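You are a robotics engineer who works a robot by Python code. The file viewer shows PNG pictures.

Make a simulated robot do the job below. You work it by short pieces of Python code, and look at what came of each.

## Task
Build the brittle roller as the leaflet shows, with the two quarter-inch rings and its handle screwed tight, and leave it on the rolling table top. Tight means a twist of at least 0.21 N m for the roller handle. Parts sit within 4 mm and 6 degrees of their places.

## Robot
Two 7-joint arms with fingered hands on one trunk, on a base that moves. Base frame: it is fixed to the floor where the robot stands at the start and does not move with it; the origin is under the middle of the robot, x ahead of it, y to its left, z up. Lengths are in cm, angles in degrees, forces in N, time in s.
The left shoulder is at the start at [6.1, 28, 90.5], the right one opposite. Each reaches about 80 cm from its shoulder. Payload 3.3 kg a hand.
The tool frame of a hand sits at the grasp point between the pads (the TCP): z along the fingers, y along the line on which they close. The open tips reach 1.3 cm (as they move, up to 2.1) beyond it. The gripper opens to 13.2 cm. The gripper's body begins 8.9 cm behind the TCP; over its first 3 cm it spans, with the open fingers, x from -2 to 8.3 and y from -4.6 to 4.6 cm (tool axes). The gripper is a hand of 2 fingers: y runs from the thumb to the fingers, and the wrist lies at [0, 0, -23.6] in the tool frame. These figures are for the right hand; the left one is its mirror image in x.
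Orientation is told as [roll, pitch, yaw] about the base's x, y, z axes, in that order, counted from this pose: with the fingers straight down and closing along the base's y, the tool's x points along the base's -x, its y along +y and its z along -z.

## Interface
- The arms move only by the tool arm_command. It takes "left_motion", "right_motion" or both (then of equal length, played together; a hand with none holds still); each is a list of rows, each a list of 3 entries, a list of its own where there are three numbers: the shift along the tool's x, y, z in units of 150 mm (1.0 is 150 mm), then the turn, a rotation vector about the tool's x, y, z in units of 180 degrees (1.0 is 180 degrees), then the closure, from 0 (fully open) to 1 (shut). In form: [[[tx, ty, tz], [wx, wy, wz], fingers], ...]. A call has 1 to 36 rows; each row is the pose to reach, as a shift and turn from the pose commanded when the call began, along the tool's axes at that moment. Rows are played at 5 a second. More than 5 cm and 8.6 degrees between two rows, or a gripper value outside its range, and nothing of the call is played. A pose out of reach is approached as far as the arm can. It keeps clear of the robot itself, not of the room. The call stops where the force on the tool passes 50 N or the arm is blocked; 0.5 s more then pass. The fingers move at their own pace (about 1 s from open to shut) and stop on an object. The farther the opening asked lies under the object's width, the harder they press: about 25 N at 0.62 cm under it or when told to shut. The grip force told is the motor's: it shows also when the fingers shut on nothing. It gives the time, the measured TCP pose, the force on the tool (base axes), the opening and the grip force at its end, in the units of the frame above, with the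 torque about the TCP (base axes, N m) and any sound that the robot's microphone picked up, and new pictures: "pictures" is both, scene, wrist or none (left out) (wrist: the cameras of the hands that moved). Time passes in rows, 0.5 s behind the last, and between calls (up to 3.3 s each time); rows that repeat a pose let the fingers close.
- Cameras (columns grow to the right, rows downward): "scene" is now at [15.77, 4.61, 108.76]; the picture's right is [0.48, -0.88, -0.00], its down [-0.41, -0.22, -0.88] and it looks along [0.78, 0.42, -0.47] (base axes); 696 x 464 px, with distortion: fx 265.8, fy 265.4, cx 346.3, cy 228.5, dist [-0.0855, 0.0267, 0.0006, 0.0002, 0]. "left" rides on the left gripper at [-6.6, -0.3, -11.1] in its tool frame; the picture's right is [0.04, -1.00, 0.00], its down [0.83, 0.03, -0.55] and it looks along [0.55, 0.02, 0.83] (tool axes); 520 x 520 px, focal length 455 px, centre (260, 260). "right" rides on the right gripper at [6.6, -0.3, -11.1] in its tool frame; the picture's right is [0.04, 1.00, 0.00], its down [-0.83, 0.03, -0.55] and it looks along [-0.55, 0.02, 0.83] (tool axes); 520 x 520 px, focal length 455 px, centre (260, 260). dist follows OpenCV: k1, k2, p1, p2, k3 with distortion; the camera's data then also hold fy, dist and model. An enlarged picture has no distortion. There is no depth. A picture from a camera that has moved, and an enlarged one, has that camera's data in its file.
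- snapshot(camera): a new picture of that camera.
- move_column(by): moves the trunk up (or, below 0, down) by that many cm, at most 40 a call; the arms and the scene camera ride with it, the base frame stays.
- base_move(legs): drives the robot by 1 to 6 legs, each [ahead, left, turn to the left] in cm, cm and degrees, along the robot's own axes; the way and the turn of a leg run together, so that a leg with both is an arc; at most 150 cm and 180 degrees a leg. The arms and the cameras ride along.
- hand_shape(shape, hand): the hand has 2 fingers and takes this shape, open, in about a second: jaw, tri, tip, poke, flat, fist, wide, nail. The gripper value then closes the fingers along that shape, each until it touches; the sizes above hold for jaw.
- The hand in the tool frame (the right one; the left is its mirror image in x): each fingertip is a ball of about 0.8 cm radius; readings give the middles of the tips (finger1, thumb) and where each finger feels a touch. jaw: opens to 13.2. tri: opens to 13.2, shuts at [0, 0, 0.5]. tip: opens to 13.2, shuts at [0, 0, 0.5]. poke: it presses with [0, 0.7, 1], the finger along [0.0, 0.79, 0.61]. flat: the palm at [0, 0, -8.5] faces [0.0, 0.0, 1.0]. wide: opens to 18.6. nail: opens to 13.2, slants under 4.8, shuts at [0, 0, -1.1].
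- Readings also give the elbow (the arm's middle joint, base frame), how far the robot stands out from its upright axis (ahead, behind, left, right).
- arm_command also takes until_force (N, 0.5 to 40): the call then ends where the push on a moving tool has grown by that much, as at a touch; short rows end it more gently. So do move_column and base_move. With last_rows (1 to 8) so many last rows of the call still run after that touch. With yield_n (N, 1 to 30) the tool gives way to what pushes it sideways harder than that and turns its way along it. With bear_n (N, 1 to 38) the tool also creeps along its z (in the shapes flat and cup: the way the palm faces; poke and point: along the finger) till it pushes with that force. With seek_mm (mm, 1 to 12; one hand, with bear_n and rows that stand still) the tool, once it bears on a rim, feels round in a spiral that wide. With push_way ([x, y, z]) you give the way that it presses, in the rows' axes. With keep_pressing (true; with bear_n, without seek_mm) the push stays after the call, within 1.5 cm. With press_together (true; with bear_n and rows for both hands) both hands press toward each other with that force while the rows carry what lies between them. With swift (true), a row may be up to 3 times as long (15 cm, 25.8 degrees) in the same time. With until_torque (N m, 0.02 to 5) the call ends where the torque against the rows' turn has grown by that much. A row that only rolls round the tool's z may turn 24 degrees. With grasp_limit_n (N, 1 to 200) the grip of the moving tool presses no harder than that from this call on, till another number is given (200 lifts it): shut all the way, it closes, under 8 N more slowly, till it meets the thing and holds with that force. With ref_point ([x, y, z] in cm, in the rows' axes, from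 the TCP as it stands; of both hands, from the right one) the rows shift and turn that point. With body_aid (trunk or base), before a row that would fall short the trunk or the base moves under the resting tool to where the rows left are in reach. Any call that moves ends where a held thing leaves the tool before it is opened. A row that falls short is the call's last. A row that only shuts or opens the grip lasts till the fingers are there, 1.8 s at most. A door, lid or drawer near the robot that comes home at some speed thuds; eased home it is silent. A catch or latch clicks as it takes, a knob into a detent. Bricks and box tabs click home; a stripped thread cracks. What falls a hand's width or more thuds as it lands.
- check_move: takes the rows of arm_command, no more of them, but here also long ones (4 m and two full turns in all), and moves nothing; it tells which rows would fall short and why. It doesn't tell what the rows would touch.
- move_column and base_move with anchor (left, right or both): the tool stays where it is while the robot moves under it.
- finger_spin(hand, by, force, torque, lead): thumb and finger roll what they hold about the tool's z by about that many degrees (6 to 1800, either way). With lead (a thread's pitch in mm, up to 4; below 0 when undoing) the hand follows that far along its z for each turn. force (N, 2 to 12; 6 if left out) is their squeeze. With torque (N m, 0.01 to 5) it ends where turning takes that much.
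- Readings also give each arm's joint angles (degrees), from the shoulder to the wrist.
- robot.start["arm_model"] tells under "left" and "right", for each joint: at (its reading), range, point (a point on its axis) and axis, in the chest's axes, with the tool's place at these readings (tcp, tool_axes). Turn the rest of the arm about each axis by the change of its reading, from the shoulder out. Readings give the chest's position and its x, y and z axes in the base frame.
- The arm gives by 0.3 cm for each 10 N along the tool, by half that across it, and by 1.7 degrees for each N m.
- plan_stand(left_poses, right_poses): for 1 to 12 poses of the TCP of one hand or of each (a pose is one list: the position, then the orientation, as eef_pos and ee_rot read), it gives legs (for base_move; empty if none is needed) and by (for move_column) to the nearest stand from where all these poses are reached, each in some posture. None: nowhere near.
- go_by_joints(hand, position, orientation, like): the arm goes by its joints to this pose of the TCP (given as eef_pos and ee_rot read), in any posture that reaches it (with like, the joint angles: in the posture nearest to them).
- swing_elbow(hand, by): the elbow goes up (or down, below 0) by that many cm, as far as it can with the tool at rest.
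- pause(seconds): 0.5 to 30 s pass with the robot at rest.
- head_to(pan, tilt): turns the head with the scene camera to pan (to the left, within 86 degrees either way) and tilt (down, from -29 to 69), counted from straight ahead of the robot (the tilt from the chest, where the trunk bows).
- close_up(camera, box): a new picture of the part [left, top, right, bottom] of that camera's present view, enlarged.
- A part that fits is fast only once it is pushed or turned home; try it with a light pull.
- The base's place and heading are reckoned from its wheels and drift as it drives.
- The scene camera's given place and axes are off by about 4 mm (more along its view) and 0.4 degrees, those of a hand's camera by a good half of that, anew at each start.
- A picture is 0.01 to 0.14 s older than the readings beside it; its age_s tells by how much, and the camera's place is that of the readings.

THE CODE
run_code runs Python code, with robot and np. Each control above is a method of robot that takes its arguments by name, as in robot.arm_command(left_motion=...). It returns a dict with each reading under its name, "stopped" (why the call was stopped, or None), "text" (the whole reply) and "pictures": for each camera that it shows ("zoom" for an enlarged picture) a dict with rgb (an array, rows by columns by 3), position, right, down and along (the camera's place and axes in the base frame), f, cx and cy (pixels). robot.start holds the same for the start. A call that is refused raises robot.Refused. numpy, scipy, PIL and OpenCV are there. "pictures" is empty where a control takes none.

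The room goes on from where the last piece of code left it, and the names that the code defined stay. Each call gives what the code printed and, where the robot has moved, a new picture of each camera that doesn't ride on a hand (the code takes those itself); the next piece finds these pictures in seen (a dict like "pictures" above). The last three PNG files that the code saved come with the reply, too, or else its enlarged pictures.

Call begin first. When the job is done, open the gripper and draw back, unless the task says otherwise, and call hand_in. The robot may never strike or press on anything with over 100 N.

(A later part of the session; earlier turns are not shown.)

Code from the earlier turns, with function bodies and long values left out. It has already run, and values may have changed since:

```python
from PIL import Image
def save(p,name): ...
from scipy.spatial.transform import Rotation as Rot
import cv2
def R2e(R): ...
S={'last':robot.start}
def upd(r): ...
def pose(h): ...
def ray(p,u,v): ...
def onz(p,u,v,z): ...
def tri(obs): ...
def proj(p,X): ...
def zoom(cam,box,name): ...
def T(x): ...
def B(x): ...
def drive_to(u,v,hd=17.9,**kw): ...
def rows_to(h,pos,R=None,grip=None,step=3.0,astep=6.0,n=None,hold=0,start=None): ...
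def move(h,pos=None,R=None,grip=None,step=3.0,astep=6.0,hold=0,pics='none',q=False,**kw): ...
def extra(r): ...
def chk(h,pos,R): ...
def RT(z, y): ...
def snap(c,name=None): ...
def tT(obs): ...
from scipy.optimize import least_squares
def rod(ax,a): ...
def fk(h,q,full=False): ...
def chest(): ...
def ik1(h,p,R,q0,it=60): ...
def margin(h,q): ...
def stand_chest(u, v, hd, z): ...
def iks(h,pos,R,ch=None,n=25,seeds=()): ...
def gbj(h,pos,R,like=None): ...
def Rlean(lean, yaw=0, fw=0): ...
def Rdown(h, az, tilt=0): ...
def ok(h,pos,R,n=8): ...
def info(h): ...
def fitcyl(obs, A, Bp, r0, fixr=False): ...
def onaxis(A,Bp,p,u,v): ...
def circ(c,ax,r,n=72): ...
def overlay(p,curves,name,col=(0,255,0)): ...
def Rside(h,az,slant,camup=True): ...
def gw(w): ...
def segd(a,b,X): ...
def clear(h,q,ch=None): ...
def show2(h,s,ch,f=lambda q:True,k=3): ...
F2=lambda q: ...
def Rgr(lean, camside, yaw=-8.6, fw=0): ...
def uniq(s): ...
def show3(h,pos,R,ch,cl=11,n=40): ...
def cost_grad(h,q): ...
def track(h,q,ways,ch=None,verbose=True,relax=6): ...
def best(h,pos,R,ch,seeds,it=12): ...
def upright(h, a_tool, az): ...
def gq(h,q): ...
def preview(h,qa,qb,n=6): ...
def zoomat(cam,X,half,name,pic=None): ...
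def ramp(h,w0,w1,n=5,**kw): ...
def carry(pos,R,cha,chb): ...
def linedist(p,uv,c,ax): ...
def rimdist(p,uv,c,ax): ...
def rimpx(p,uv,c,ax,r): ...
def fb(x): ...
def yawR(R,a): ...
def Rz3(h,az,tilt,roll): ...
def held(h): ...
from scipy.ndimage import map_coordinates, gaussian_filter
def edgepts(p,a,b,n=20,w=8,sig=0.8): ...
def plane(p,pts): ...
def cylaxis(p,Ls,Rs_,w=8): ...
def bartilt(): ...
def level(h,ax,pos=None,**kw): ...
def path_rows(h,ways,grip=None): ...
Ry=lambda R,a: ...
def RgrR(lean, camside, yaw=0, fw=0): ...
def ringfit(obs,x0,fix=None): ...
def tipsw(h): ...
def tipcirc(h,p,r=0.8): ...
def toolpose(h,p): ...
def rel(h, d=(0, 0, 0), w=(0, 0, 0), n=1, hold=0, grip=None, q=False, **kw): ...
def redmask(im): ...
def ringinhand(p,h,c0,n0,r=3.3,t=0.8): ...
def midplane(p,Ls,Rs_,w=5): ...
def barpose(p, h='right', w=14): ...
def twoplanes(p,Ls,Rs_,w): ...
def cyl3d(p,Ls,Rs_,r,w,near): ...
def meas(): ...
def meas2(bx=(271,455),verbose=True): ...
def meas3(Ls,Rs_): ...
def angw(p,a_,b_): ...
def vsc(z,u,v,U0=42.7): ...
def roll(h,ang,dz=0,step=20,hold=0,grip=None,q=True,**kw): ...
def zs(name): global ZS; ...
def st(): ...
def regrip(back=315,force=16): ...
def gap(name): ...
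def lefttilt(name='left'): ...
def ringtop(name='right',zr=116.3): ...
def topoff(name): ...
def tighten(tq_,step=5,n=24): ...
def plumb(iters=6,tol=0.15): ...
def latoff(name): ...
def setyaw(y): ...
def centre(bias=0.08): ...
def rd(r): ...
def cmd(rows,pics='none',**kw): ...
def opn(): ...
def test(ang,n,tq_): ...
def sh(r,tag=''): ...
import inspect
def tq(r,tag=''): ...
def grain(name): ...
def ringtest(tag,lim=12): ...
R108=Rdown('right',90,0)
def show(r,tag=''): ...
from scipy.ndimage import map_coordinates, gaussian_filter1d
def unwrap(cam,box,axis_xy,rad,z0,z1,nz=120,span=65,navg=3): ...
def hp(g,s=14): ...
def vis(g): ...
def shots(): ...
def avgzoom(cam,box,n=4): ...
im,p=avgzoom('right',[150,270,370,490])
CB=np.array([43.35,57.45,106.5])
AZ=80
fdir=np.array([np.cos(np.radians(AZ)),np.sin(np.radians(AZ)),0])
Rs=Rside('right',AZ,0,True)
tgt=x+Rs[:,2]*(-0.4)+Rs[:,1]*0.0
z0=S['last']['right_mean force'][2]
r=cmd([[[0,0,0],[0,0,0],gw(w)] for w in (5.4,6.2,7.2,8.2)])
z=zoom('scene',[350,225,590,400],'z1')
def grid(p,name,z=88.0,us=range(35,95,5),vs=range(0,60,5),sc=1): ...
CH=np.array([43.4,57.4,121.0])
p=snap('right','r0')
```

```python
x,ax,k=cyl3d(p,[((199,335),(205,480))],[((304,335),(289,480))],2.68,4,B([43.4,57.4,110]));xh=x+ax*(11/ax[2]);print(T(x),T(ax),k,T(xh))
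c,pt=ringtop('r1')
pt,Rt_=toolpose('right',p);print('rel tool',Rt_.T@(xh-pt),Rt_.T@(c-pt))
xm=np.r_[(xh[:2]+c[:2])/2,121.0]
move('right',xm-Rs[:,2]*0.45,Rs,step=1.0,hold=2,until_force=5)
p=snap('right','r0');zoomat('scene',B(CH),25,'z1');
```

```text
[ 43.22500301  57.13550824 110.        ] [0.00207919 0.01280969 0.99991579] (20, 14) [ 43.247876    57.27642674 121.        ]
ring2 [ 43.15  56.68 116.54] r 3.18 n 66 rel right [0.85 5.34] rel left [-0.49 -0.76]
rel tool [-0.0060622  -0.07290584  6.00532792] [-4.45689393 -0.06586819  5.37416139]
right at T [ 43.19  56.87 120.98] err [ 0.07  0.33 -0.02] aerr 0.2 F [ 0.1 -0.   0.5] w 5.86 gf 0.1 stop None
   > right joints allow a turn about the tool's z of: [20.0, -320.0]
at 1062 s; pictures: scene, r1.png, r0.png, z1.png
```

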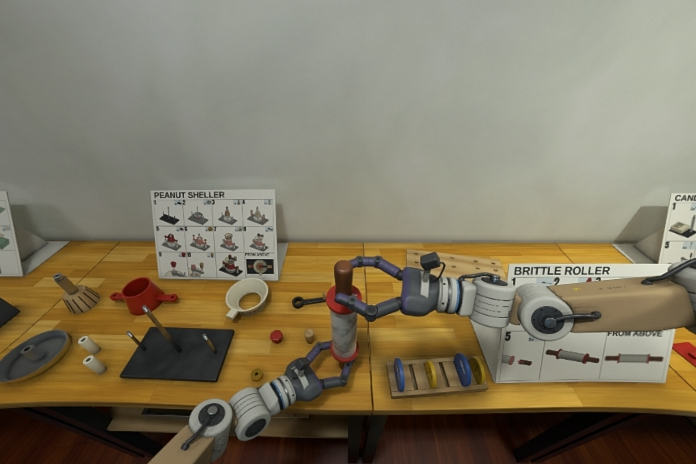

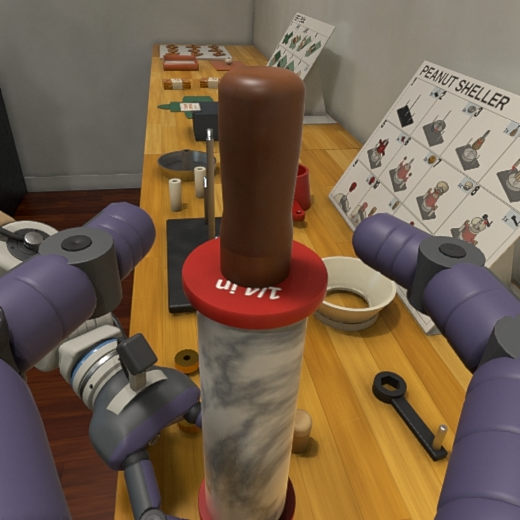

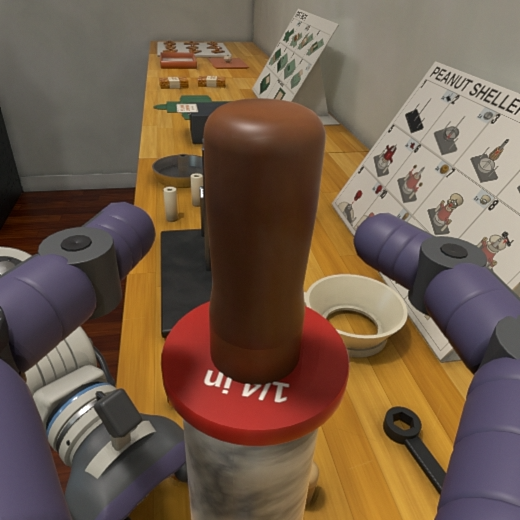

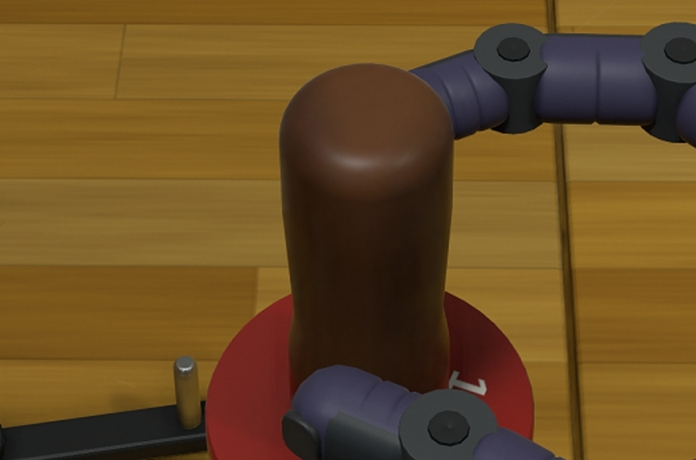

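```python
def sidetw(tq_,step,n,w=2.15,sgn=-1):
    cmd([[[0,0,0],[0,0,0],gw(x)] for x in (4.8,4.0,3.5)],grasp_limit_n=200)
    r=cmd([[[0,0,0],[0,0,0],gw(w)]]*3);sh(r,'pinch');t0=r['time_s'];R0=pose('right')[1]
    if r['right_grasp_force']>15:
        r=cmd([[[0,0,0],[sgn*step*i/180,0,0],gw(w)] for i in range(1,n+1)],until_torque=tq_,ref_point=[0,0,0.45],pics='wrist');show(r,'turn');sh(r)
        print('turned',np.degrees(Rot.from_matrix(R0.T@pose('right')[1]).magnitude()).round(1),'in',round(r['time_s']-t0,1));save(r['pictures']['right'],'g1.png')
    r=opn();show(r,'open')
sidetw(0.24,3.5,6)
snap('right','g2');snap('left','l1');
```

```text
pinch t 1065.0 w 2.78 gf 24.4 tips [[-0.04, 2.28, 0.5], [0.06, -2.14, 0.43]] touch None None
turn t 1067.5 P [ 43.07  56.97 120.96] yaw -83.7 Rtq [-0.01  0.01  0.02] Ltq [-0.07  0.12 -0.11] RF [-0.8  0.5  1.5] LF [0.9 2.1 0.1] None
 t 1067.5 w 2.52 gf 20.1 tips [[-0.03, 2.21, 0.58], [-0.02, -1.9, 0.37]] touch None None
turned 21.2 in 2.5
open t 1069.4 P [ 43.1   56.96 120.92] yaw -89.3 Rtq [-0.01  0.   -0.01] Ltq [ 0.01  0.03 -0.02] RF [-1.   0.3  0.5] LF [-0.7 -0.2 -0.4] None
at 1069 s; pictures: scene, g1.png, g2.png, l1.png
```

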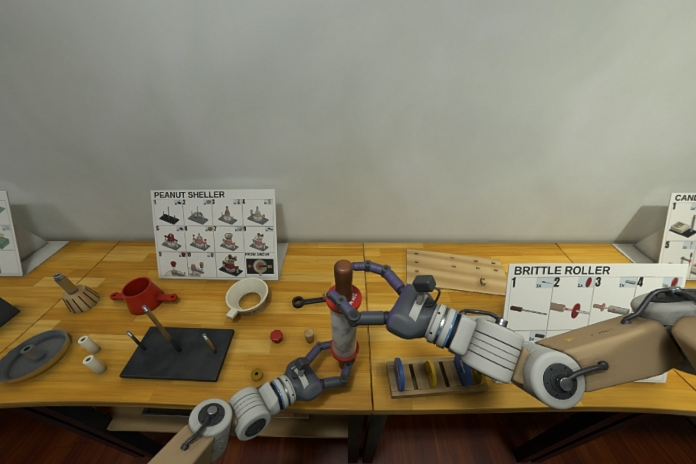

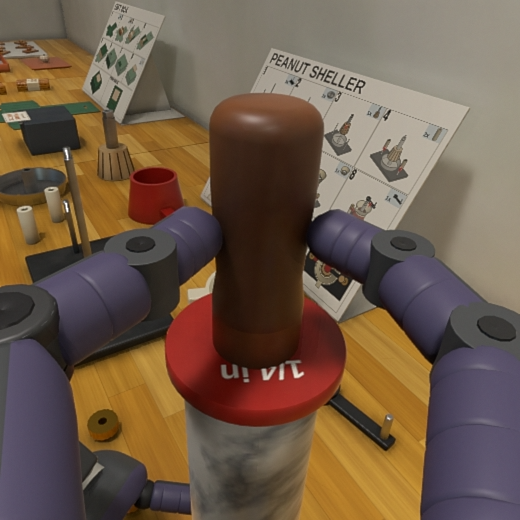

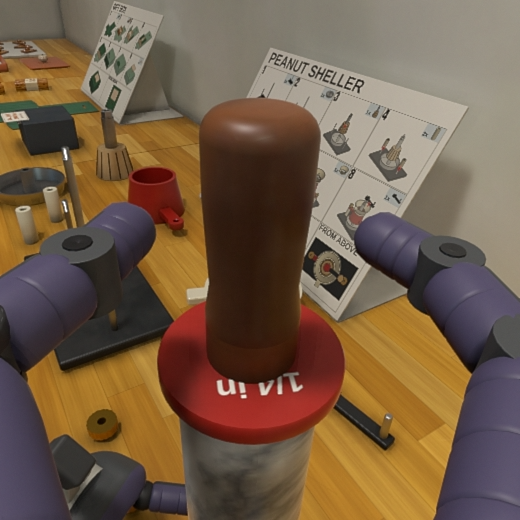

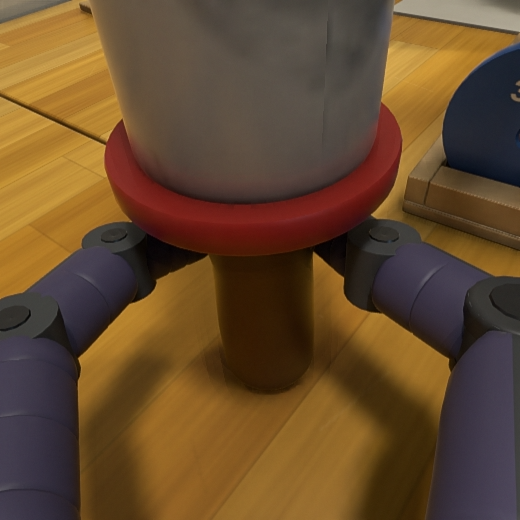

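```python
def avgz(cam,box,n=8):
    ps=[robot.close_up(camera=cam,box=box)['pictures']['zoom'] for _ in range(n)]
    return np.mean([p['rgb'].astype(float) for p in ps],0),ps[0]
def enh(im,k=3000,s1=1.5,s2=14):
    g=im[...,0]+im[...,1];e=gaussian_filter(g,s1)/(gaussian_filter(g,s2)+1)-1
    return np.repeat(np.clip(e*k+128,0,255).astype(np.uint8)[...,None],3,2)
a,_=avgz('right',[195,90,325,220]);b_,_=avgz('right',[190,260,320,390])
Image.fromarray(np.vstack([np.hstack([np.clip(a*2,0,255).astype(np.uint8),enh(a)]),np.hstack([np.clip(b_*2.5,0,255).astype(np.uint8),enh(b_)])])).save('gr.png')
```

```text
at 1069 s; pictures: gr.png
```

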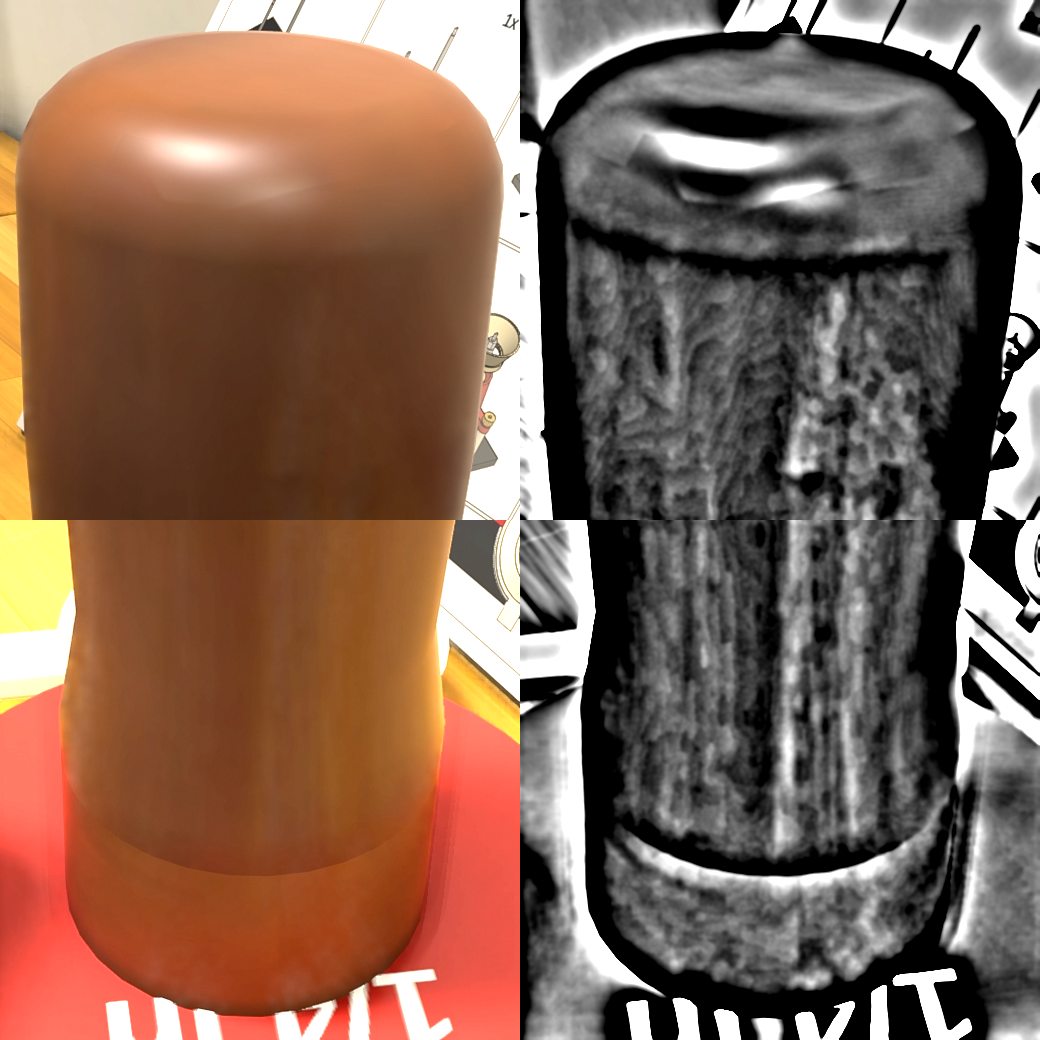

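```python
import matplotlib
def facets(name=None,cxy=None,zr=116.2,r0=1.55,span=62,cam='right'):
    p0=robot.snapshot(camera=cam)['pictures'][cam];o=np.array(p0['position'])
    c=np.r_[cxy,zr];a0=np.arctan2(o[1]-c[1],o[0]-c[0])
    u_,v_=proj(p0,c+0.8*r0*np.array([np.cos(a0),np.sin(a0),0]));hw=62
    im,p=avgz(cam,[int(u_-hw),int(v_-hw),int(u_+hw),int(v_+hw)],4)
    A=a0+np.radians(np.arange(-span,span+.01,0.25));rr=np.arange(-0.9,0.9,0.004)+r0
    def samp(c):
        X=np.stack([c[0]+rr[:,None]*np.cos(A),c[1]+rr[:,None]*np.sin(A),np.full((len(rr),len(A)),zr)],-1)-o
        d=X@np.array(p['along']);u=p['cx']+p['f']*(X@np.array(p['right']))/d;v=p['cy']+p['f']*(X@np.array(p['down']))/d
        return np.stack([map_coordinates(im[...,k],[v,u],order=1,mode='nearest') for k in range(3)],-1)
    s=samp(c)
    if name: Image.fromarray(np.clip(s*2,0,255).astype(np.uint8)).save(name+'.png')
    return s,A,rr,c,im
s,A,rr,c,im=facets('f1',xm[:2]);Image.fromarray(np.clip(im*2,0,255).astype(np.uint8)).save('f0.png')
```

```text
Traceback (most recent call last):
  File "code195", line 1, in <module>
    import matplotlib
ModuleNotFoundError: No module named 'matplotlib'
at 1069 s; pictures: none, as the robot has not moved
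```

```python
def facets(name=None,cxy=None,zr=116.2,r0=1.55,span=62,cam='right'):
    p0=robot.snapshot(camera=cam)['pictures'][cam];o=np.array(p0['position'])
    c=np.r_[cxy,zr];a0=np.arctan2(o[1]-c[1],o[0]-c[0])
    u_,v_=proj(p0,c+0.8*r0*np.array([np.cos(a0),np.sin(a0),0]));hw=62
    im,p=avgz(cam,[int(u_-hw),int(v_-hw),int(u_+hw),int(v_+hw)],4)
    A=a0+np.radians(np.arange(-span,span+.01,0.25));rr=np.arange(-0.9,0.9,0.004)+r0
    def samp(c):
        X=np.stack([c[0]+rr[:,None]*np.cos(A),c[1]+rr[:,None]*np.sin(A),np.full((len(rr),len(A)),zr)],-1)-o
        d=X@np.array(p['along']);u=p['cx']+p['f']*(X@np.array(p['right']))/d;v=p['cy']+p['f']*(X@np.array(p['down']))/d
        return np.stack([map_coordinates(im[...,k],[v,u],order=1,mode='nearest') for k in range(3)],-1)
    s=samp(c)
    if name: Image.fromarray(np.clip(s*2,0,255).astype(np.uint8)).save(name+'.png')
    return s,A,rr,c,im
s,A,rr,c,im=facets('f1',xm[:2]);Image.fromarray(np.clip(im*2,0,255).astype(np.uint8)).save('f0.png')
```

```text
at 1069 s; pictures: f1.png, f0.png
```

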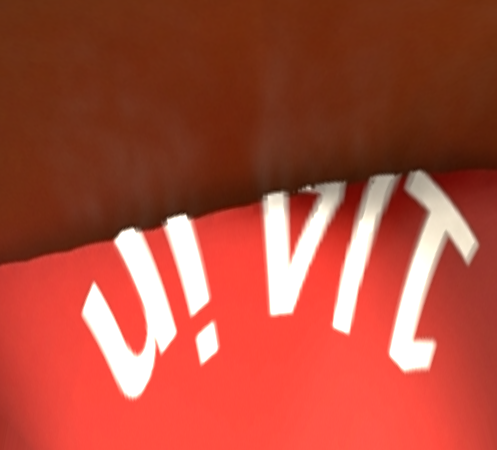

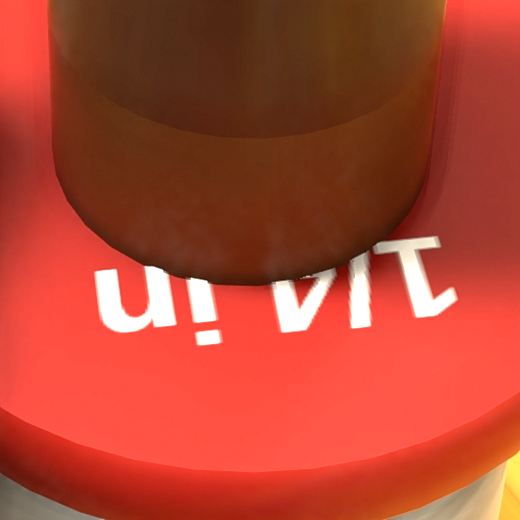

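```python
def crease(cxy,name=None,zr=117.25,verbose=True,span=58,N=None):
    s,A,rr,c,im=facets(None,cxy,zr=zr,span=span)
    f=np.log(s[...,0]+2)-np.log(s[...,1]+2)-0.5*(np.log(s[...,2]+2)-np.log(s[...,1]+2))
    g=gaussian_filter(f,(2.5,2),order=(1,0));g[:12]=0;g[-12:]=0
    dark=s[...,0]>115
    g[cv2.dilate(dark.astype(np.uint8),np.ones((41,5)))>0]=0
    e=np.argmax(g,0).astype(float);x=A-A.mean();M=np.stack([np.ones_like(x),np.cos(x),np.sin(x),np.cos(2*x),np.sin(2*x)],1)
    k=np.abs(e-np.median(e))<70
    for th in (25,10,5,4):
        co=np.linalg.lstsq(M[k],e[k],rcond=None)[0];k=np.abs(e-M@co)<th
    e0=M@co;off=np.arange(-8,8.01,0.5)
    gg=map_coordinates(g,[e0[None]+off[:,None],np.arange(len(A))[None]+0*off[:,None]],order=1);w=np.clip(gg-0.5*gg.max(0),0,None);res=(w*off[:,None]).sum(0)/(w.sum(0)+1e-12)
    # true angle about the fitted centre
    R_=rr[0]+0.004*(e0+res);P=np.stack([R_*np.cos(A),R_*np.sin(A)],1)
    cc=least_squares(lambda q:np.linalg.norm(P-q[:2],axis=1)-q[2],[0,0,1.6]).x;At=np.unwrap(np.arctan2(P[:,1]-cc[1],P[:,0]-cc[0]))
    res-=gaussian_filter1d(res,40)
    amp={n:np.mean(res*np.exp(-1j*n*At))*2 for n in range(16,66,2)}
    nb=max(amp,key=lambda n:abs(amp[n])) if N is None else N
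    ph=np.degrees(-np.angle(amp[nb]))/nb%(360/nb)
    if verbose: print('N',nb,'amp %.2f'%abs(amp[nb]),'corner at %.2f mod %.2f'%(ph,360/nb),'circle',cc.round(2),'inl',k.mean().round(2),{n:round(abs(a),2) for n,a in amp.items() if abs(a)>0.5*abs(amp[nb])})
    if name:
        v=np.clip(s*2.5,0,255).astype(np.uint8).copy()
        for j in range(len(A)): v[int(np.clip(60+res[j]*12,0,449)),j]=255; v[int(np.clip(e0[j]+25,0,449)),j]=(0,255,0)
        Image.fromarray(v).resize((1000,900)).save(name+'.png')
    return ph
crease(xm[:2],'f1');crease(xm[:2]);
```

```text
N 52 amp 1.28 corner at 6.29 mod 6.92 circle [-0.46 -0.86  1.33] inl 0.17 {16: np.float64(1.11), 18: np.float64(1.26), 20: np.float64(1.27), 22: np.float64(0.91), 28: np.float64(0.8), 30: np.float64(0.64), 32: np.float64(0.93), 34: np.float64(0.98), 36: np.float64(1.0), 46: np.float64(0.79), 52: np.float64(1.28), 56: np.float64(0.78), 62: np.float64(0.69), 64: np.float64(1.2)}
N 26 amp 1.58 corner at 10.77 mod 13.85 circle [-0.45 -0.87  1.28] inl 0.18 {18: np.float64(0.8), 26: np.float64(1.58), 28: np.float64(1.25), 30: np.float64(0.89), 32: np.float64(1.01), 34: np.float64(1.22), 36: np.float64(0.96), 44: np.float64(0.8)}
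at 1069 s; pictures: f1.png
```

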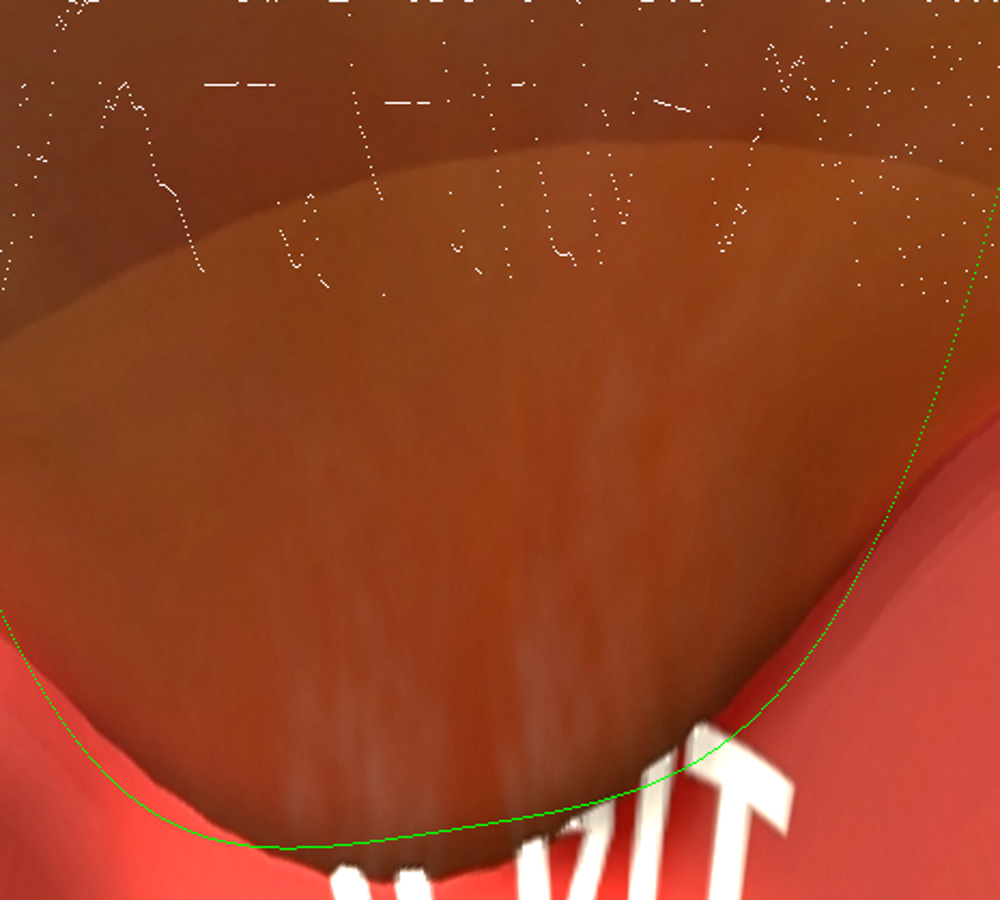

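```python
def crease(cxy,name=None,zr=117.65,verbose=True,span=55,N=None):
    s,A,rr,c,im=facets(None,cxy,zr=zr,span=span)
    f=np.log(s[...,0]+0.5*s[...,1]+2)
    g=gaussian_filter(f,(2.0,1.5),order=(1,0));g[:12]=0;g[-12:]=0
    dark=s[...,0]>100
    g[cv2.dilate(dark.astype(np.uint8),np.ones((61,9)))>0]=0
    x=A-A.mean();M=np.stack([np.ones_like(x),np.cos(x)-1,np.sin(x),np.cos(2*x)-1,np.sin(2*x)],1);J=np.arange(len(A))
    gs=np.clip(gaussian_filter(g,(1.5,3)),0,0.01);bst=(-1,None)
    for c1 in np.arange(-200,201,8):
        for s1 in np.arange(-110,111,4):
            cur=(M[::6,1]*c1+M[::6,2]*s1).round().astype(int);I=np.clip(np.arange(60,380,2)[:,None]+cur[None],0,449)
            sc=gs[I,J[None,::6]].sum(1);i=sc.argmax()
            if sc[i]>bst[0]: bst=(sc[i],60+2*i+M[:,1]*c1+M[:,2]*s1)
    e0=bst[1];off=np.arange(-8,8.01,0.5)
    for it in range(3):
        gg=map_coordinates(g,[e0[None]+off[:,None],J[None]+0*off[:,None]],order=1);w=np.clip(gg-0.5*gg.max(0),0,None);res=(w*off[:,None]).sum(0)/(w.sum(0)+1e-12)
        if it<2: e0=M@np.linalg.lstsq(M,e0+res,rcond=None)[0]
    R_=rr[0]+0.004*(e0+res);P=np.stack([R_*np.cos(A),R_*np.sin(A)],1)
    cc=least_squares(lambda q:np.linalg.norm(P-q[:2],axis=1)-q[2],[0,0,1.6]).x;At=np.unwrap(np.arctan2(P[:,1]-cc[1],P[:,0]-cc[0]))
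    res=np.clip(res-gaussian_filter1d(res,40),-2.5,2.5)
    amp={n:np.mean(res*np.exp(-1j*n*At))*2 for n in range(16,66,2)}
    nb=max(amp,key=lambda n:abs(amp[n])) if N is None else N
    ph=np.degrees(-np.angle(amp[nb]))/nb%(360/nb)
    if verbose: print('N',nb,'amp %.2f'%abs(amp[nb]),'corner at %.2f mod %.2f'%(ph,360/nb),'circle',cc.round(2),{n:float(round(abs(a),2)) for n,a in amp.items() if abs(a)>0.5*abs(amp[nb])})
    if name:
        v=np.clip(s*2.5,0,255).astype(np.uint8).copy()
        for j in range(len(A)): v[int(np.clip(60+res[j]*15,0,449)),j]=255; v[int(np.clip(e0[j]+25,0,449)),j]=(0,255,0)
        Image.fromarray(v).resize((900,700)).save(name+'.png')
    return ph
crease(xm[:2],'f1');crease(xm[:2]);
```

```text
N 32 amp 0.79 corner at 3.54 mod 11.25 circle [-0.17  0.26  1.57] {30: 0.45, 32: 0.79, 34: 0.54}
N 32 amp 0.67 corner at 3.57 mod 11.25 circle [-0.17  0.26  1.57] {30: 0.42, 32: 0.67, 34: 0.52}
at 1069 s; pictures: f1.png
```

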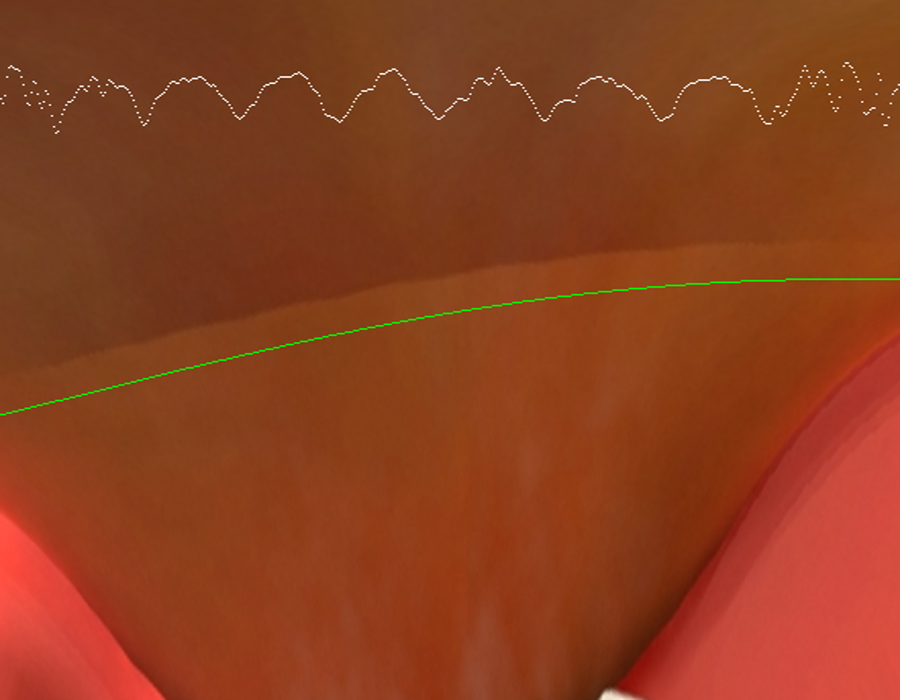

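```python
CX=[xm[:2]+[-0.17,0.26]]
def crease2(name=None):
    import io,contextlib
    buf=io.StringIO()
    with contextlib.redirect_stdout(buf): ph=crease(CX[0],name,N=32)
    t=buf.getvalue();cc=np.array(t.split('circle [')[1].split(']')[0].split(),float);CX[0]=CX[0]+cc[:2]
    return ph,float(t.split('amp ')[1].split()[0]),cc[2]
LAB=[None]
def label():
    im,p=avgz('right',[140,270,380,510],1);o=np.array(p['position']);c=np.r_[CX[0],116.3]
    A=np.radians(np.arange(0,360,0.25));rr=np.arange(1.8,2.6,0.02)
    X=np.stack([c[0]+rr[:,None]*np.cos(A),c[1]+rr[:,None]*np.sin(A),np.full((len(rr),len(A)),116.3)],-1)-o
    d=X@np.array(p['along']);u=p['cx']+p['f']*(X@np.array(p['right']))/d;v=p['cy']+p['f']*(X@np.array(p['down']))/d
    s=np.stack([map_coordinates(im[...,k],[v,u],order=1,mode='nearest') for k in range(3)],-1)
    a0=np.arctan2(o[1]-c[1],o[0]-c[0]);m=np.cos(A-a0)>-0.1
    w=((s[...,2]>0.7*s[...,0])&(s[...,0]>70)).astype(float).mean(0)*m
    if LAB[0] is None: LAB[0]=w
    cc=[np.sum(np.roll(LAB[0],k)*w) for k in range(-160,161)];return (np.argmax(cc)-160)*0.25
def angs(tag=''):
    crease2();ph,a,r_=crease2();l=label();print(tag,'handle %.2f (amp %.2f r %.2f)'%(ph,a,r_),'ring %.2f'%l,'handle-ring %.2f'%((ph-l)%11.25),'centre',T(np.r_[CX[0],0])[:2].round(2));return ph,l
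angs('az59')
r=cmd([[[0,0,0],[3.5*i/180,0,0],gw(5.9)] for i in (1,2,3,4,5,6,6,6)],ref_point=[0,0,0.45])
angs('az80');snap('right','g2');
```

```text
az59 handle 3.38 (amp 0.63 r 1.56) ring 0.00 handle-ring 3.38 centre [43.11 57.26]
az80 handle 5.08 (amp 0.31 r 1.53) ring 2.75 handle-ring 2.33 centre [43.23 57.38]
at 1071 s; pictures: scene, g2.png
```

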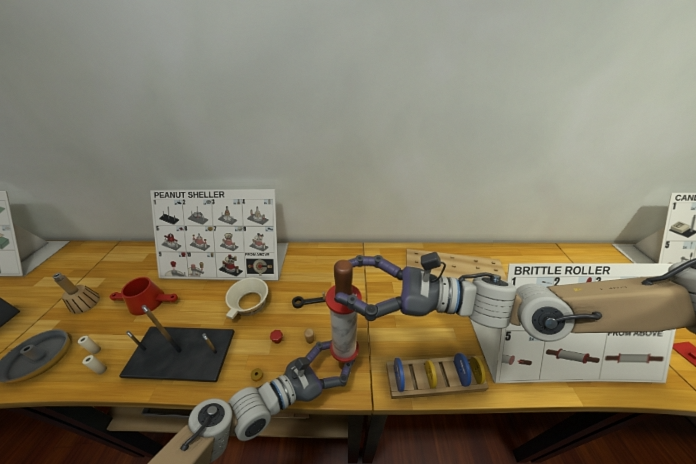

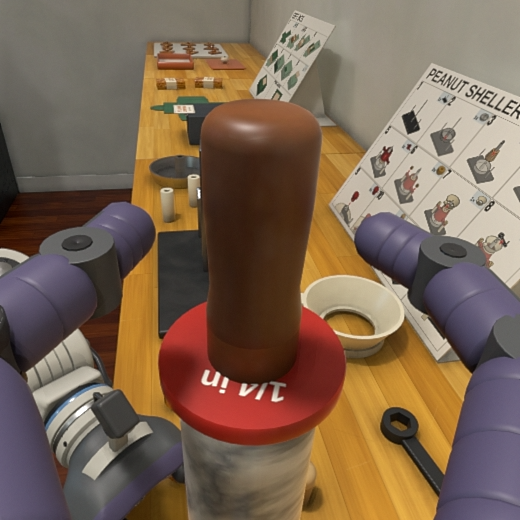

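```python
angs('before')
cmd([[[0,0,0],[0,0,0],gw(x)] for x in (4.8,4.0,3.5)],grasp_limit_n=200)
r=cmd([[[0,0,0],[0,0,0],gw(2.15)]]*3);sh(r,'pinch')
z0=pose('right')[0][2]
for i in range(2):
    r=rel('right',(0,0,-0.6),n=1,hold=0);print(r['time_s'],r['right_fingertips'])
opn();rel('right',(0,0,1.2),n=2,hold=2)
angs('after slide')
sidetw(0.15,3.5,5)
r=cmd([[[0,0,0],[3.5*i/180,0,0],gw(5.9)] for i in (1,2,3,4,5,5,5)],ref_point=[0,0,0.45]);print(np.degrees(Rot.from_matrix(Rs.T@pose('right')[1]).as_rotvec()).round(1))
angs('after twist');snap('right','g2');
```

```text
before handle 4.82 (amp 0.52 r 1.52) ring 3.00 handle-ring 1.82 centre [43.22 57.38]
pinch t 1073.8 w 2.72 gf 24.2 tips [[-0.05, 2.28, 0.52], [0.0, -2.17, 0.52]] touch None None
right at T [ 43.18  56.69 120.92] F [-0.4 -0.9 10.3] mean None T [0.06 0.   0.06] w 2.82 gf 25.0 stop None
1074.5 [[-0.05, 2.28, 0.52], [-0.01, -2.07, 0.43]]
right at T [ 43.06  56.77 120.61] F [-0.3 -1.4 17.7] mean None T [ 0.1  -0.03  0.06] w 2.8 gf 25.4 stop None
1075.2 [[-0.05, 2.28, 0.52], [-0.01, -1.92, 0.43]]
right at T [ 43.16  56.8  121.01] F [-0.5  1.1  0.1] mean [-0.4 -0.3 -0. ] T [0.01 0.01 0.02] w 5.77 gf 0.1 stop None
after slide handle 5.04 (amp 0.49 r 1.52) ring 3.00 handle-ring 2.04 centre [43.22 57.17]
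pinch t 1081.1 w 2.9 gf 25.2 tips [[0.0, 2.32, 0.55], [0.11, -2.23, 0.36]] touch None None
turn t 1083.4 P [ 42.98  56.78 120.88] yaw -102.6 Rtq [0.03 0.01 0.05] Ltq [-0.11  0.08 -0.1 ] RF [-0.5 -0.4  2.1] LF [ 1.2  2.1 -0.1] None
 t 1083.4 w 2.6 gf 0.1 tips [[-0.04, 2.25, 0.6], [-0.03, -1.84, 0.33]] touch None None
turned 17.2 in 2.3
open t 1085.4 P [ 43.14  56.83 120.98] yaw -106.8 Rtq [ 0.02 -0.04 -0.01] Ltq [-0.01  0.03 -0.01] RF [-0.4 -0.2  0. ] LF [ 0.   0.  -0.8] None
[-0.2 -0.3 -0. ]
after twist handle 4.98 (amp 0.45 r 1.53) ring 3.50 handle-ring 1.48 centre [43.24 57.3 ]
at 1087 s; pictures: scene, g1.png, g2.png
```

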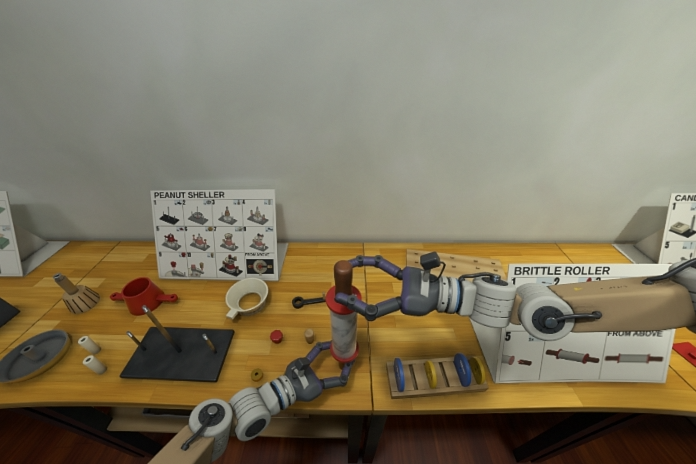

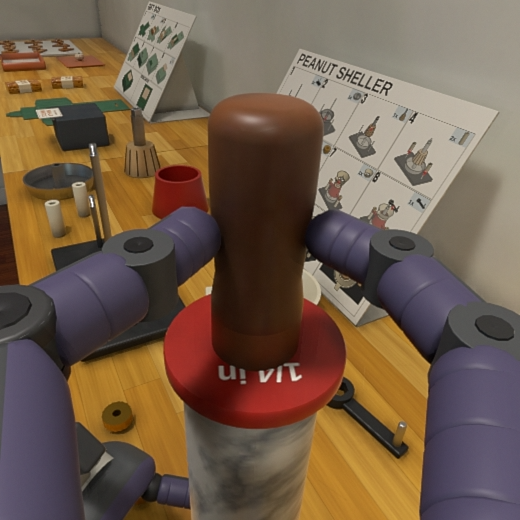

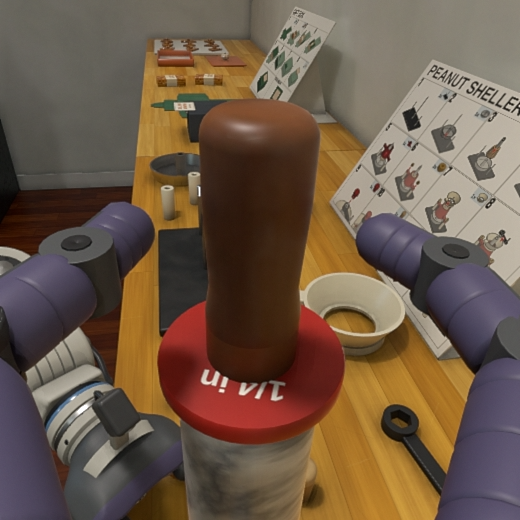

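```python
move('right',B(CH-7*fdir),Rs,hold=0,q=True)
move('right',B([41,42.5,114.5]),Rside('right',90,25,True),grip=gw(3),hold=1)
qn=S['last']['right_joint angles'];print(qn)
qt=[142.1,37.7,-124.2,115.7,-73.8,35.5,96.6];preview('right',qn,qt,6)
```

```text
right at T [ 41.05  42.52 114.49] err [ 0.05  0.02 -0.01] aerr 0.4 F [-0.2 -0.2 -0.4] w 3.03 gf 0.0 stop None
   > right joints allow a turn about the tool's z of: [20.0, -310.0]
[69.8, 83.3, -97.0, 118.5, -16.2, 28.3, 145.1]
  tcp [ 41.  42. 115.] wrist [ 41.  21. 124.] elbow [ 25.   3. 137.]
  tcp [ 39.  46. 116.] wrist [ 43.  26. 128.] elbow [ 30.   6. 138.]
  tcp [ 38.  47. 117.] wrist [ 45.  30. 132.] elbow [ 33.   9. 141.]
  tcp [ 38.  45. 118.] wrist [ 45.  33. 137.] elbow [ 35.  12. 146.]
  tcp [ 40.  42. 121.] wrist [ 45.  35. 143.] elbow [ 35.  15. 152.]
  tcp [ 43.  37. 126.] wrist [ 43.  36. 149.] elbow [ 32.  18. 158.]
at 1089 s; pictures: scene
```

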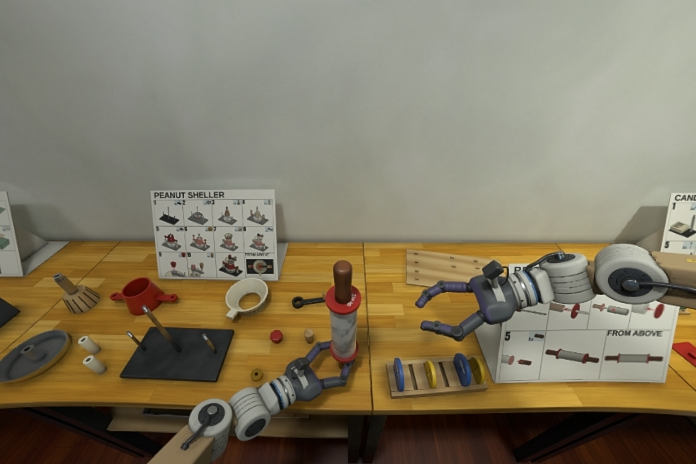

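```python
gbj('right',B([43,37,126]),Rdown('right',-10,0),like=qt)
move('right',B([44,43,130]),Rdown('right',40,0),grip=gw(5.9),q=True)
move('right',B([43.2,57.3,130]),R108,hold=2)
c,pt=ringtop();d=T(c-pt)
rel('right',(d[0],d[1],-7.4),n=6,hold=2,until_force=5)
centre(0.08);upd(robot.pause(seconds=0.5));latoff('o3')
rel('right',(0,0,-2.0),n=2,hold=2);zs('zs');snap('right','g2');st()
```

```text
right at T [ 43.18  36.87 126.03] q [140.7, 38.1, -121.4, 114.3, -77.0, 36.1, 95.5] elbow [ 32.3  18.5 157.6] stop None
right at T [ 43.19  57.3  130.07] err [-0.01 -0.    0.07] aerr 0.2 F [-0.3 -0.1 -0.2] w 5.83 gf 0.2 stop None
   > right joints allow a turn about the tool's z of: [170.0, -200.0]
ring2 [ 43.35  57.53 116.3 ] r 3.26 n 75 rel right [0.28 0.39] rel left [-0.25 -0.07]
right at T [ 43.53  57.63 122.5 ] F [-0.1  0.3  0.1] mean [-0.1  0.1  0.3] T [-0.03 -0.03  0.02] w 5.83 gf 0.0 stop None
o1 l,r 78.5 433.5 w 355.0 off y -0.033
o2 l,r 89.5 441.5 w 352.0 off y 0.053
shift [-0.05 -0.11  0.  ]
o3 l,r 79.5 428.5 w 349.0 off y -0.052
right at T [ 43.41  57.56 120.69] F [-0.1  1.   0.8] mean [ 0.1  0.  -0.3] T [-0.01 -0.03 -0.03] w 5.83 gf 0.0 stop None
R [ 43.41  57.56 120.69] yaw [0.1, 0.2, 107.9] j7 18.1 F [-0.1  1.   0.8] Tq [-0.01 -0.03 -0.03] | L F [-0.1 -0.8 -1.2] Tq [-0.02  0.02 -0.01] w 5.83 None
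   > right joints allow a turn about the tool's z of: [170.0, -200.0]
at 1108 s; pictures: scene, o3.png, zs.png, g2.png
```

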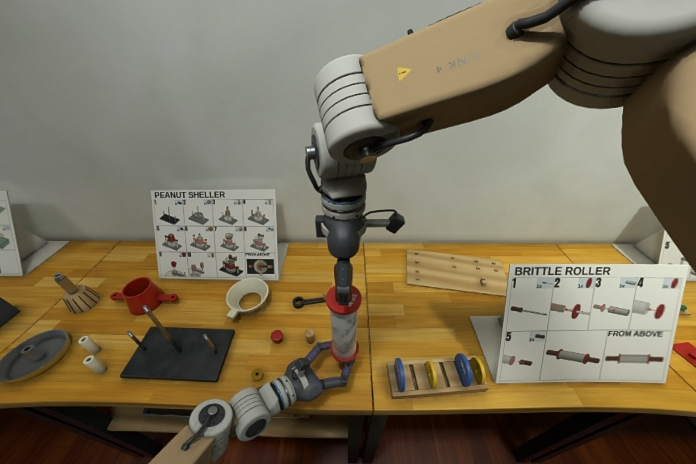

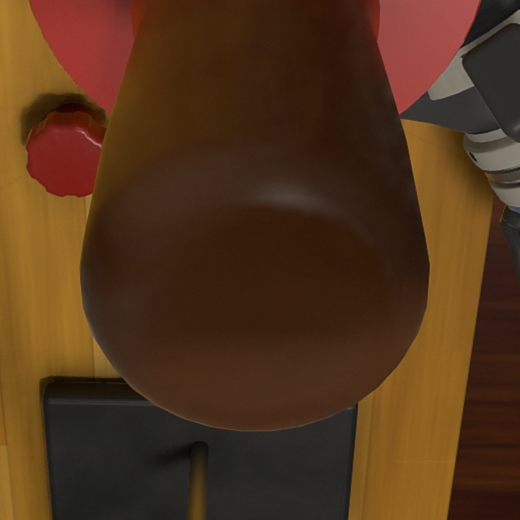

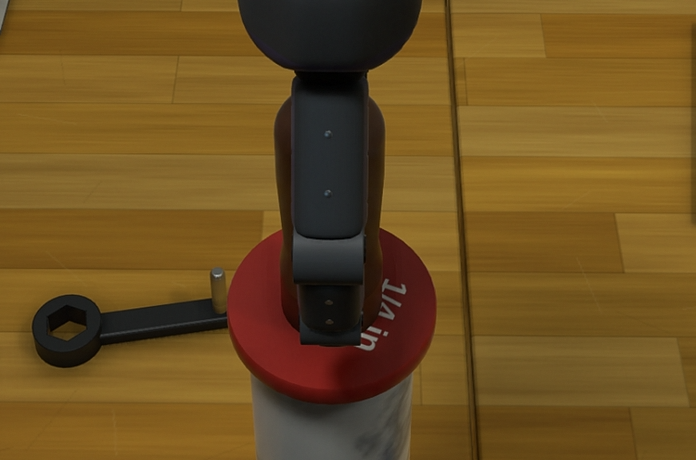

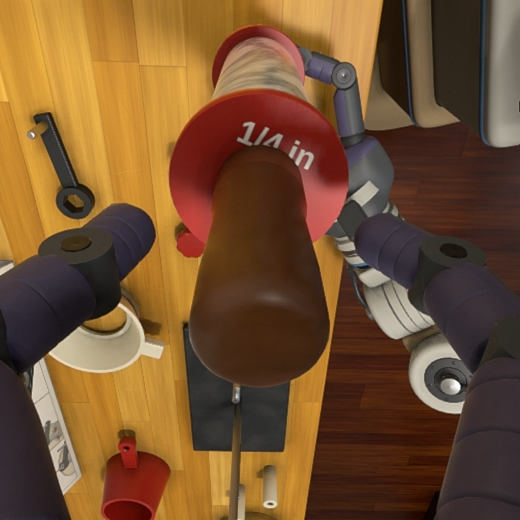

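```python
src=inspect.getsource(label).replace('[140,270,380,510]','[150,60,370,280]');exec(src);LAB[0]=None
CX[0]=(pose('right')[0]+pose('right')[1][:,0]*(-0.25))[:2]
crease2('f1');angs('before');angs('before')
def toptw(tq_,step,n,w=2.15,**kw):
    cmd([[[0,0,0],[0,0,0],gw(x)] for x in (4.8,4.0,3.5)],grasp_limit_n=200)
    r=cmd([[[0,0,0],[0,0,0],gw(w)]]*3);sh(r,'pinch');t0=r['time_s'];R0=pose('right')[1];a=0
    if r['right_grasp_force']>15:
        if tq_: kw['until_torque']=tq_
        r=cmd([[[0,0,0],[0,0,step*i/180],gw(w)] for i in range(1,n+1)],**kw);show(r,'turn');sh(r)
        print('turned',np.degrees(Rot.from_matrix(R0.T@pose('right')[1]).magnitude()).round(1),'in',round(r['time_s']-t0,1));snap('right','g1')
    r=opn();show(r,'open')
    a=np.degrees(Rot.from_matrix(R0.T@pose('right')[1]).as_rotvec())[2]
    roll('right',-a,hold=3)
toptw(0.24,4,6)
angs('after');angs('after');snap('right','g2');
```

```text
before handle 3.50 (amp 0.33 r 1.55) ring 0.00 handle-ring 3.50 centre [43.58 57.85]
before handle 3.81 (amp 1.02 r 1.71) ring 0.25 handle-ring 3.56 centre [43.64 58.01]
pinch t 1110.9 w 2.82 gf 25.2 tips [[-0.02, 2.31, 0.57], [0.03, -2.15, 0.43]] touch None None
turn t 1113.1 P [ 43.44  57.55 120.64] yaw 83.7 Rtq [0.01 0.07 0.01] Ltq [-0.01  0.01  0.06] RF [-0.8 -0.2  0.2] LF [ 3.9 -2.6 -1.6] None
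 t 1113.1 w 2.81 gf 24.9 tips [[-0.02, 2.31, 0.57], [0.03, -2.15, 0.43]] touch None None
turned 24.2 in 2.2
open t 1115.0 P [ 43.49  57.48 120.58] yaw 83.8 Rtq [ 0.01 -0.    0.03] Ltq [ 0.04 -0.01 -0.01] RF [ 0.8 -0.8 -0.6] LF [-0.3 -0.1  0.4] stopped in row 4 (left hand): the held thing left the tool; the commanded pose is now the measured one
after handle 6.37 (amp 0.94 r 2.66) ring 0.50 handle-ring 5.87 centre [44.09 59.72]
after handle 10.99 (amp 0.32 r 0.78) ring -17.75 handle-ring 6.24 centre [44.51 59.02]
at 1117 s; pictures: scene, f1.png, g1.png, g2.png
```

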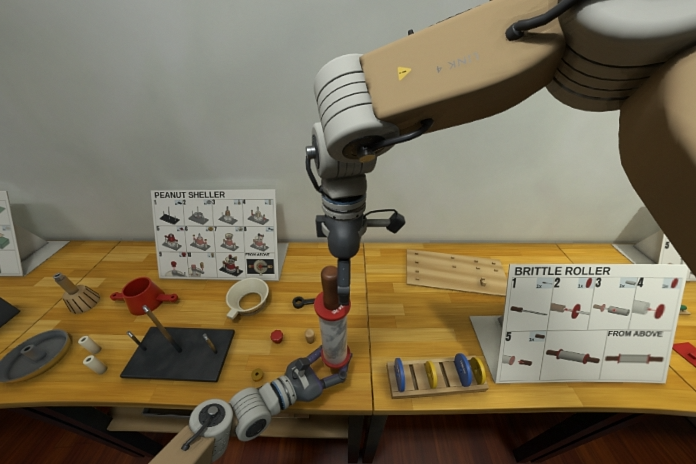

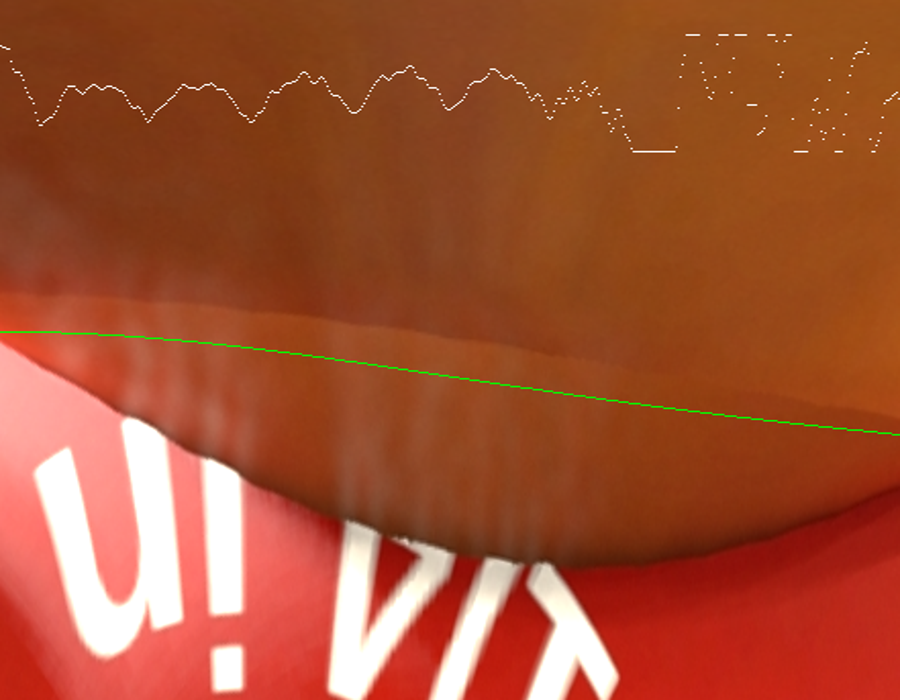

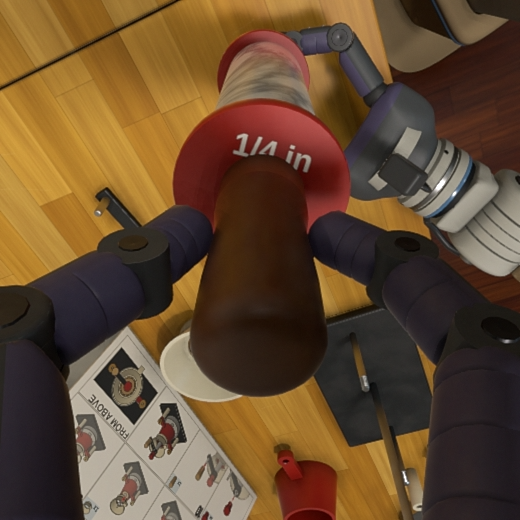

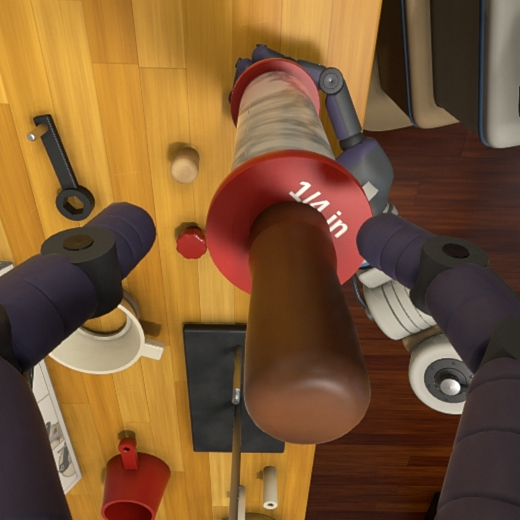

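```python
r=robot.snapshot(camera='left');save(r['pictures']['left'],'l1');print(r['text'][:1500])
snap('right','g2');zoomat('scene',B([42,59,108]),75,'z1');
```

```text
Traceback (most recent call last):
  File "code204", line 1, in <module>
    r=robot.snapshot(camera='left');save(r['pictures']['left'],'l1');print(r['text'][:1500])
                                    ~~~~^^^^^^^^^^^^^^^^^^^^^^^^^^^^
  File "code1", line 7, in save
    Image.fromarray(p['rgb']).save(name)
    ~~~~~~~~~~~~~~~~~~~~~~~~~~~~~~^^^^^^
ValueError: unknown file extension:
at 1117 s; pictures: none, as the robot has not moved
```

```python
print(r['text'][:1500])
pl=snap('left','l1');pr=snap('right','g2');zoomat('scene',B([42,59,108]),75,'z1');
L=S['last'];print({k:L[k] for k in L if k.startswith('left')})
```

```text
taken
{'left_eef_pos': [23.79, 68.29, 93.94], 'left_ee_rot': [4.0, -78.5, -36.8], 'left_contact_force': [-0.5, -0.9, 0.0], 'left_mean force': [0.28, -1.35, 0.04], 'left_ft_torque': [0.01, 0.03, 0.01], 'left_grip_width': 0.04, 'left_grasp_force': 24.7, 'left_shape': 'jaw', 'left_fingertips': [[-0.06, 0.59, 0.59], [0.06, -0.9, 0.44]], 'left_touch': [None, [0.17, -1.2, -1.71]], 'left_joint angles': [19.0, -2.4, -33.8, 46.6, -35.7, 15.0, 81.0], 'left_elbow': [-17.75, 82.19, 113.26]}
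at 1117 s; pictures: l1.png, g2.png, z1.png
```

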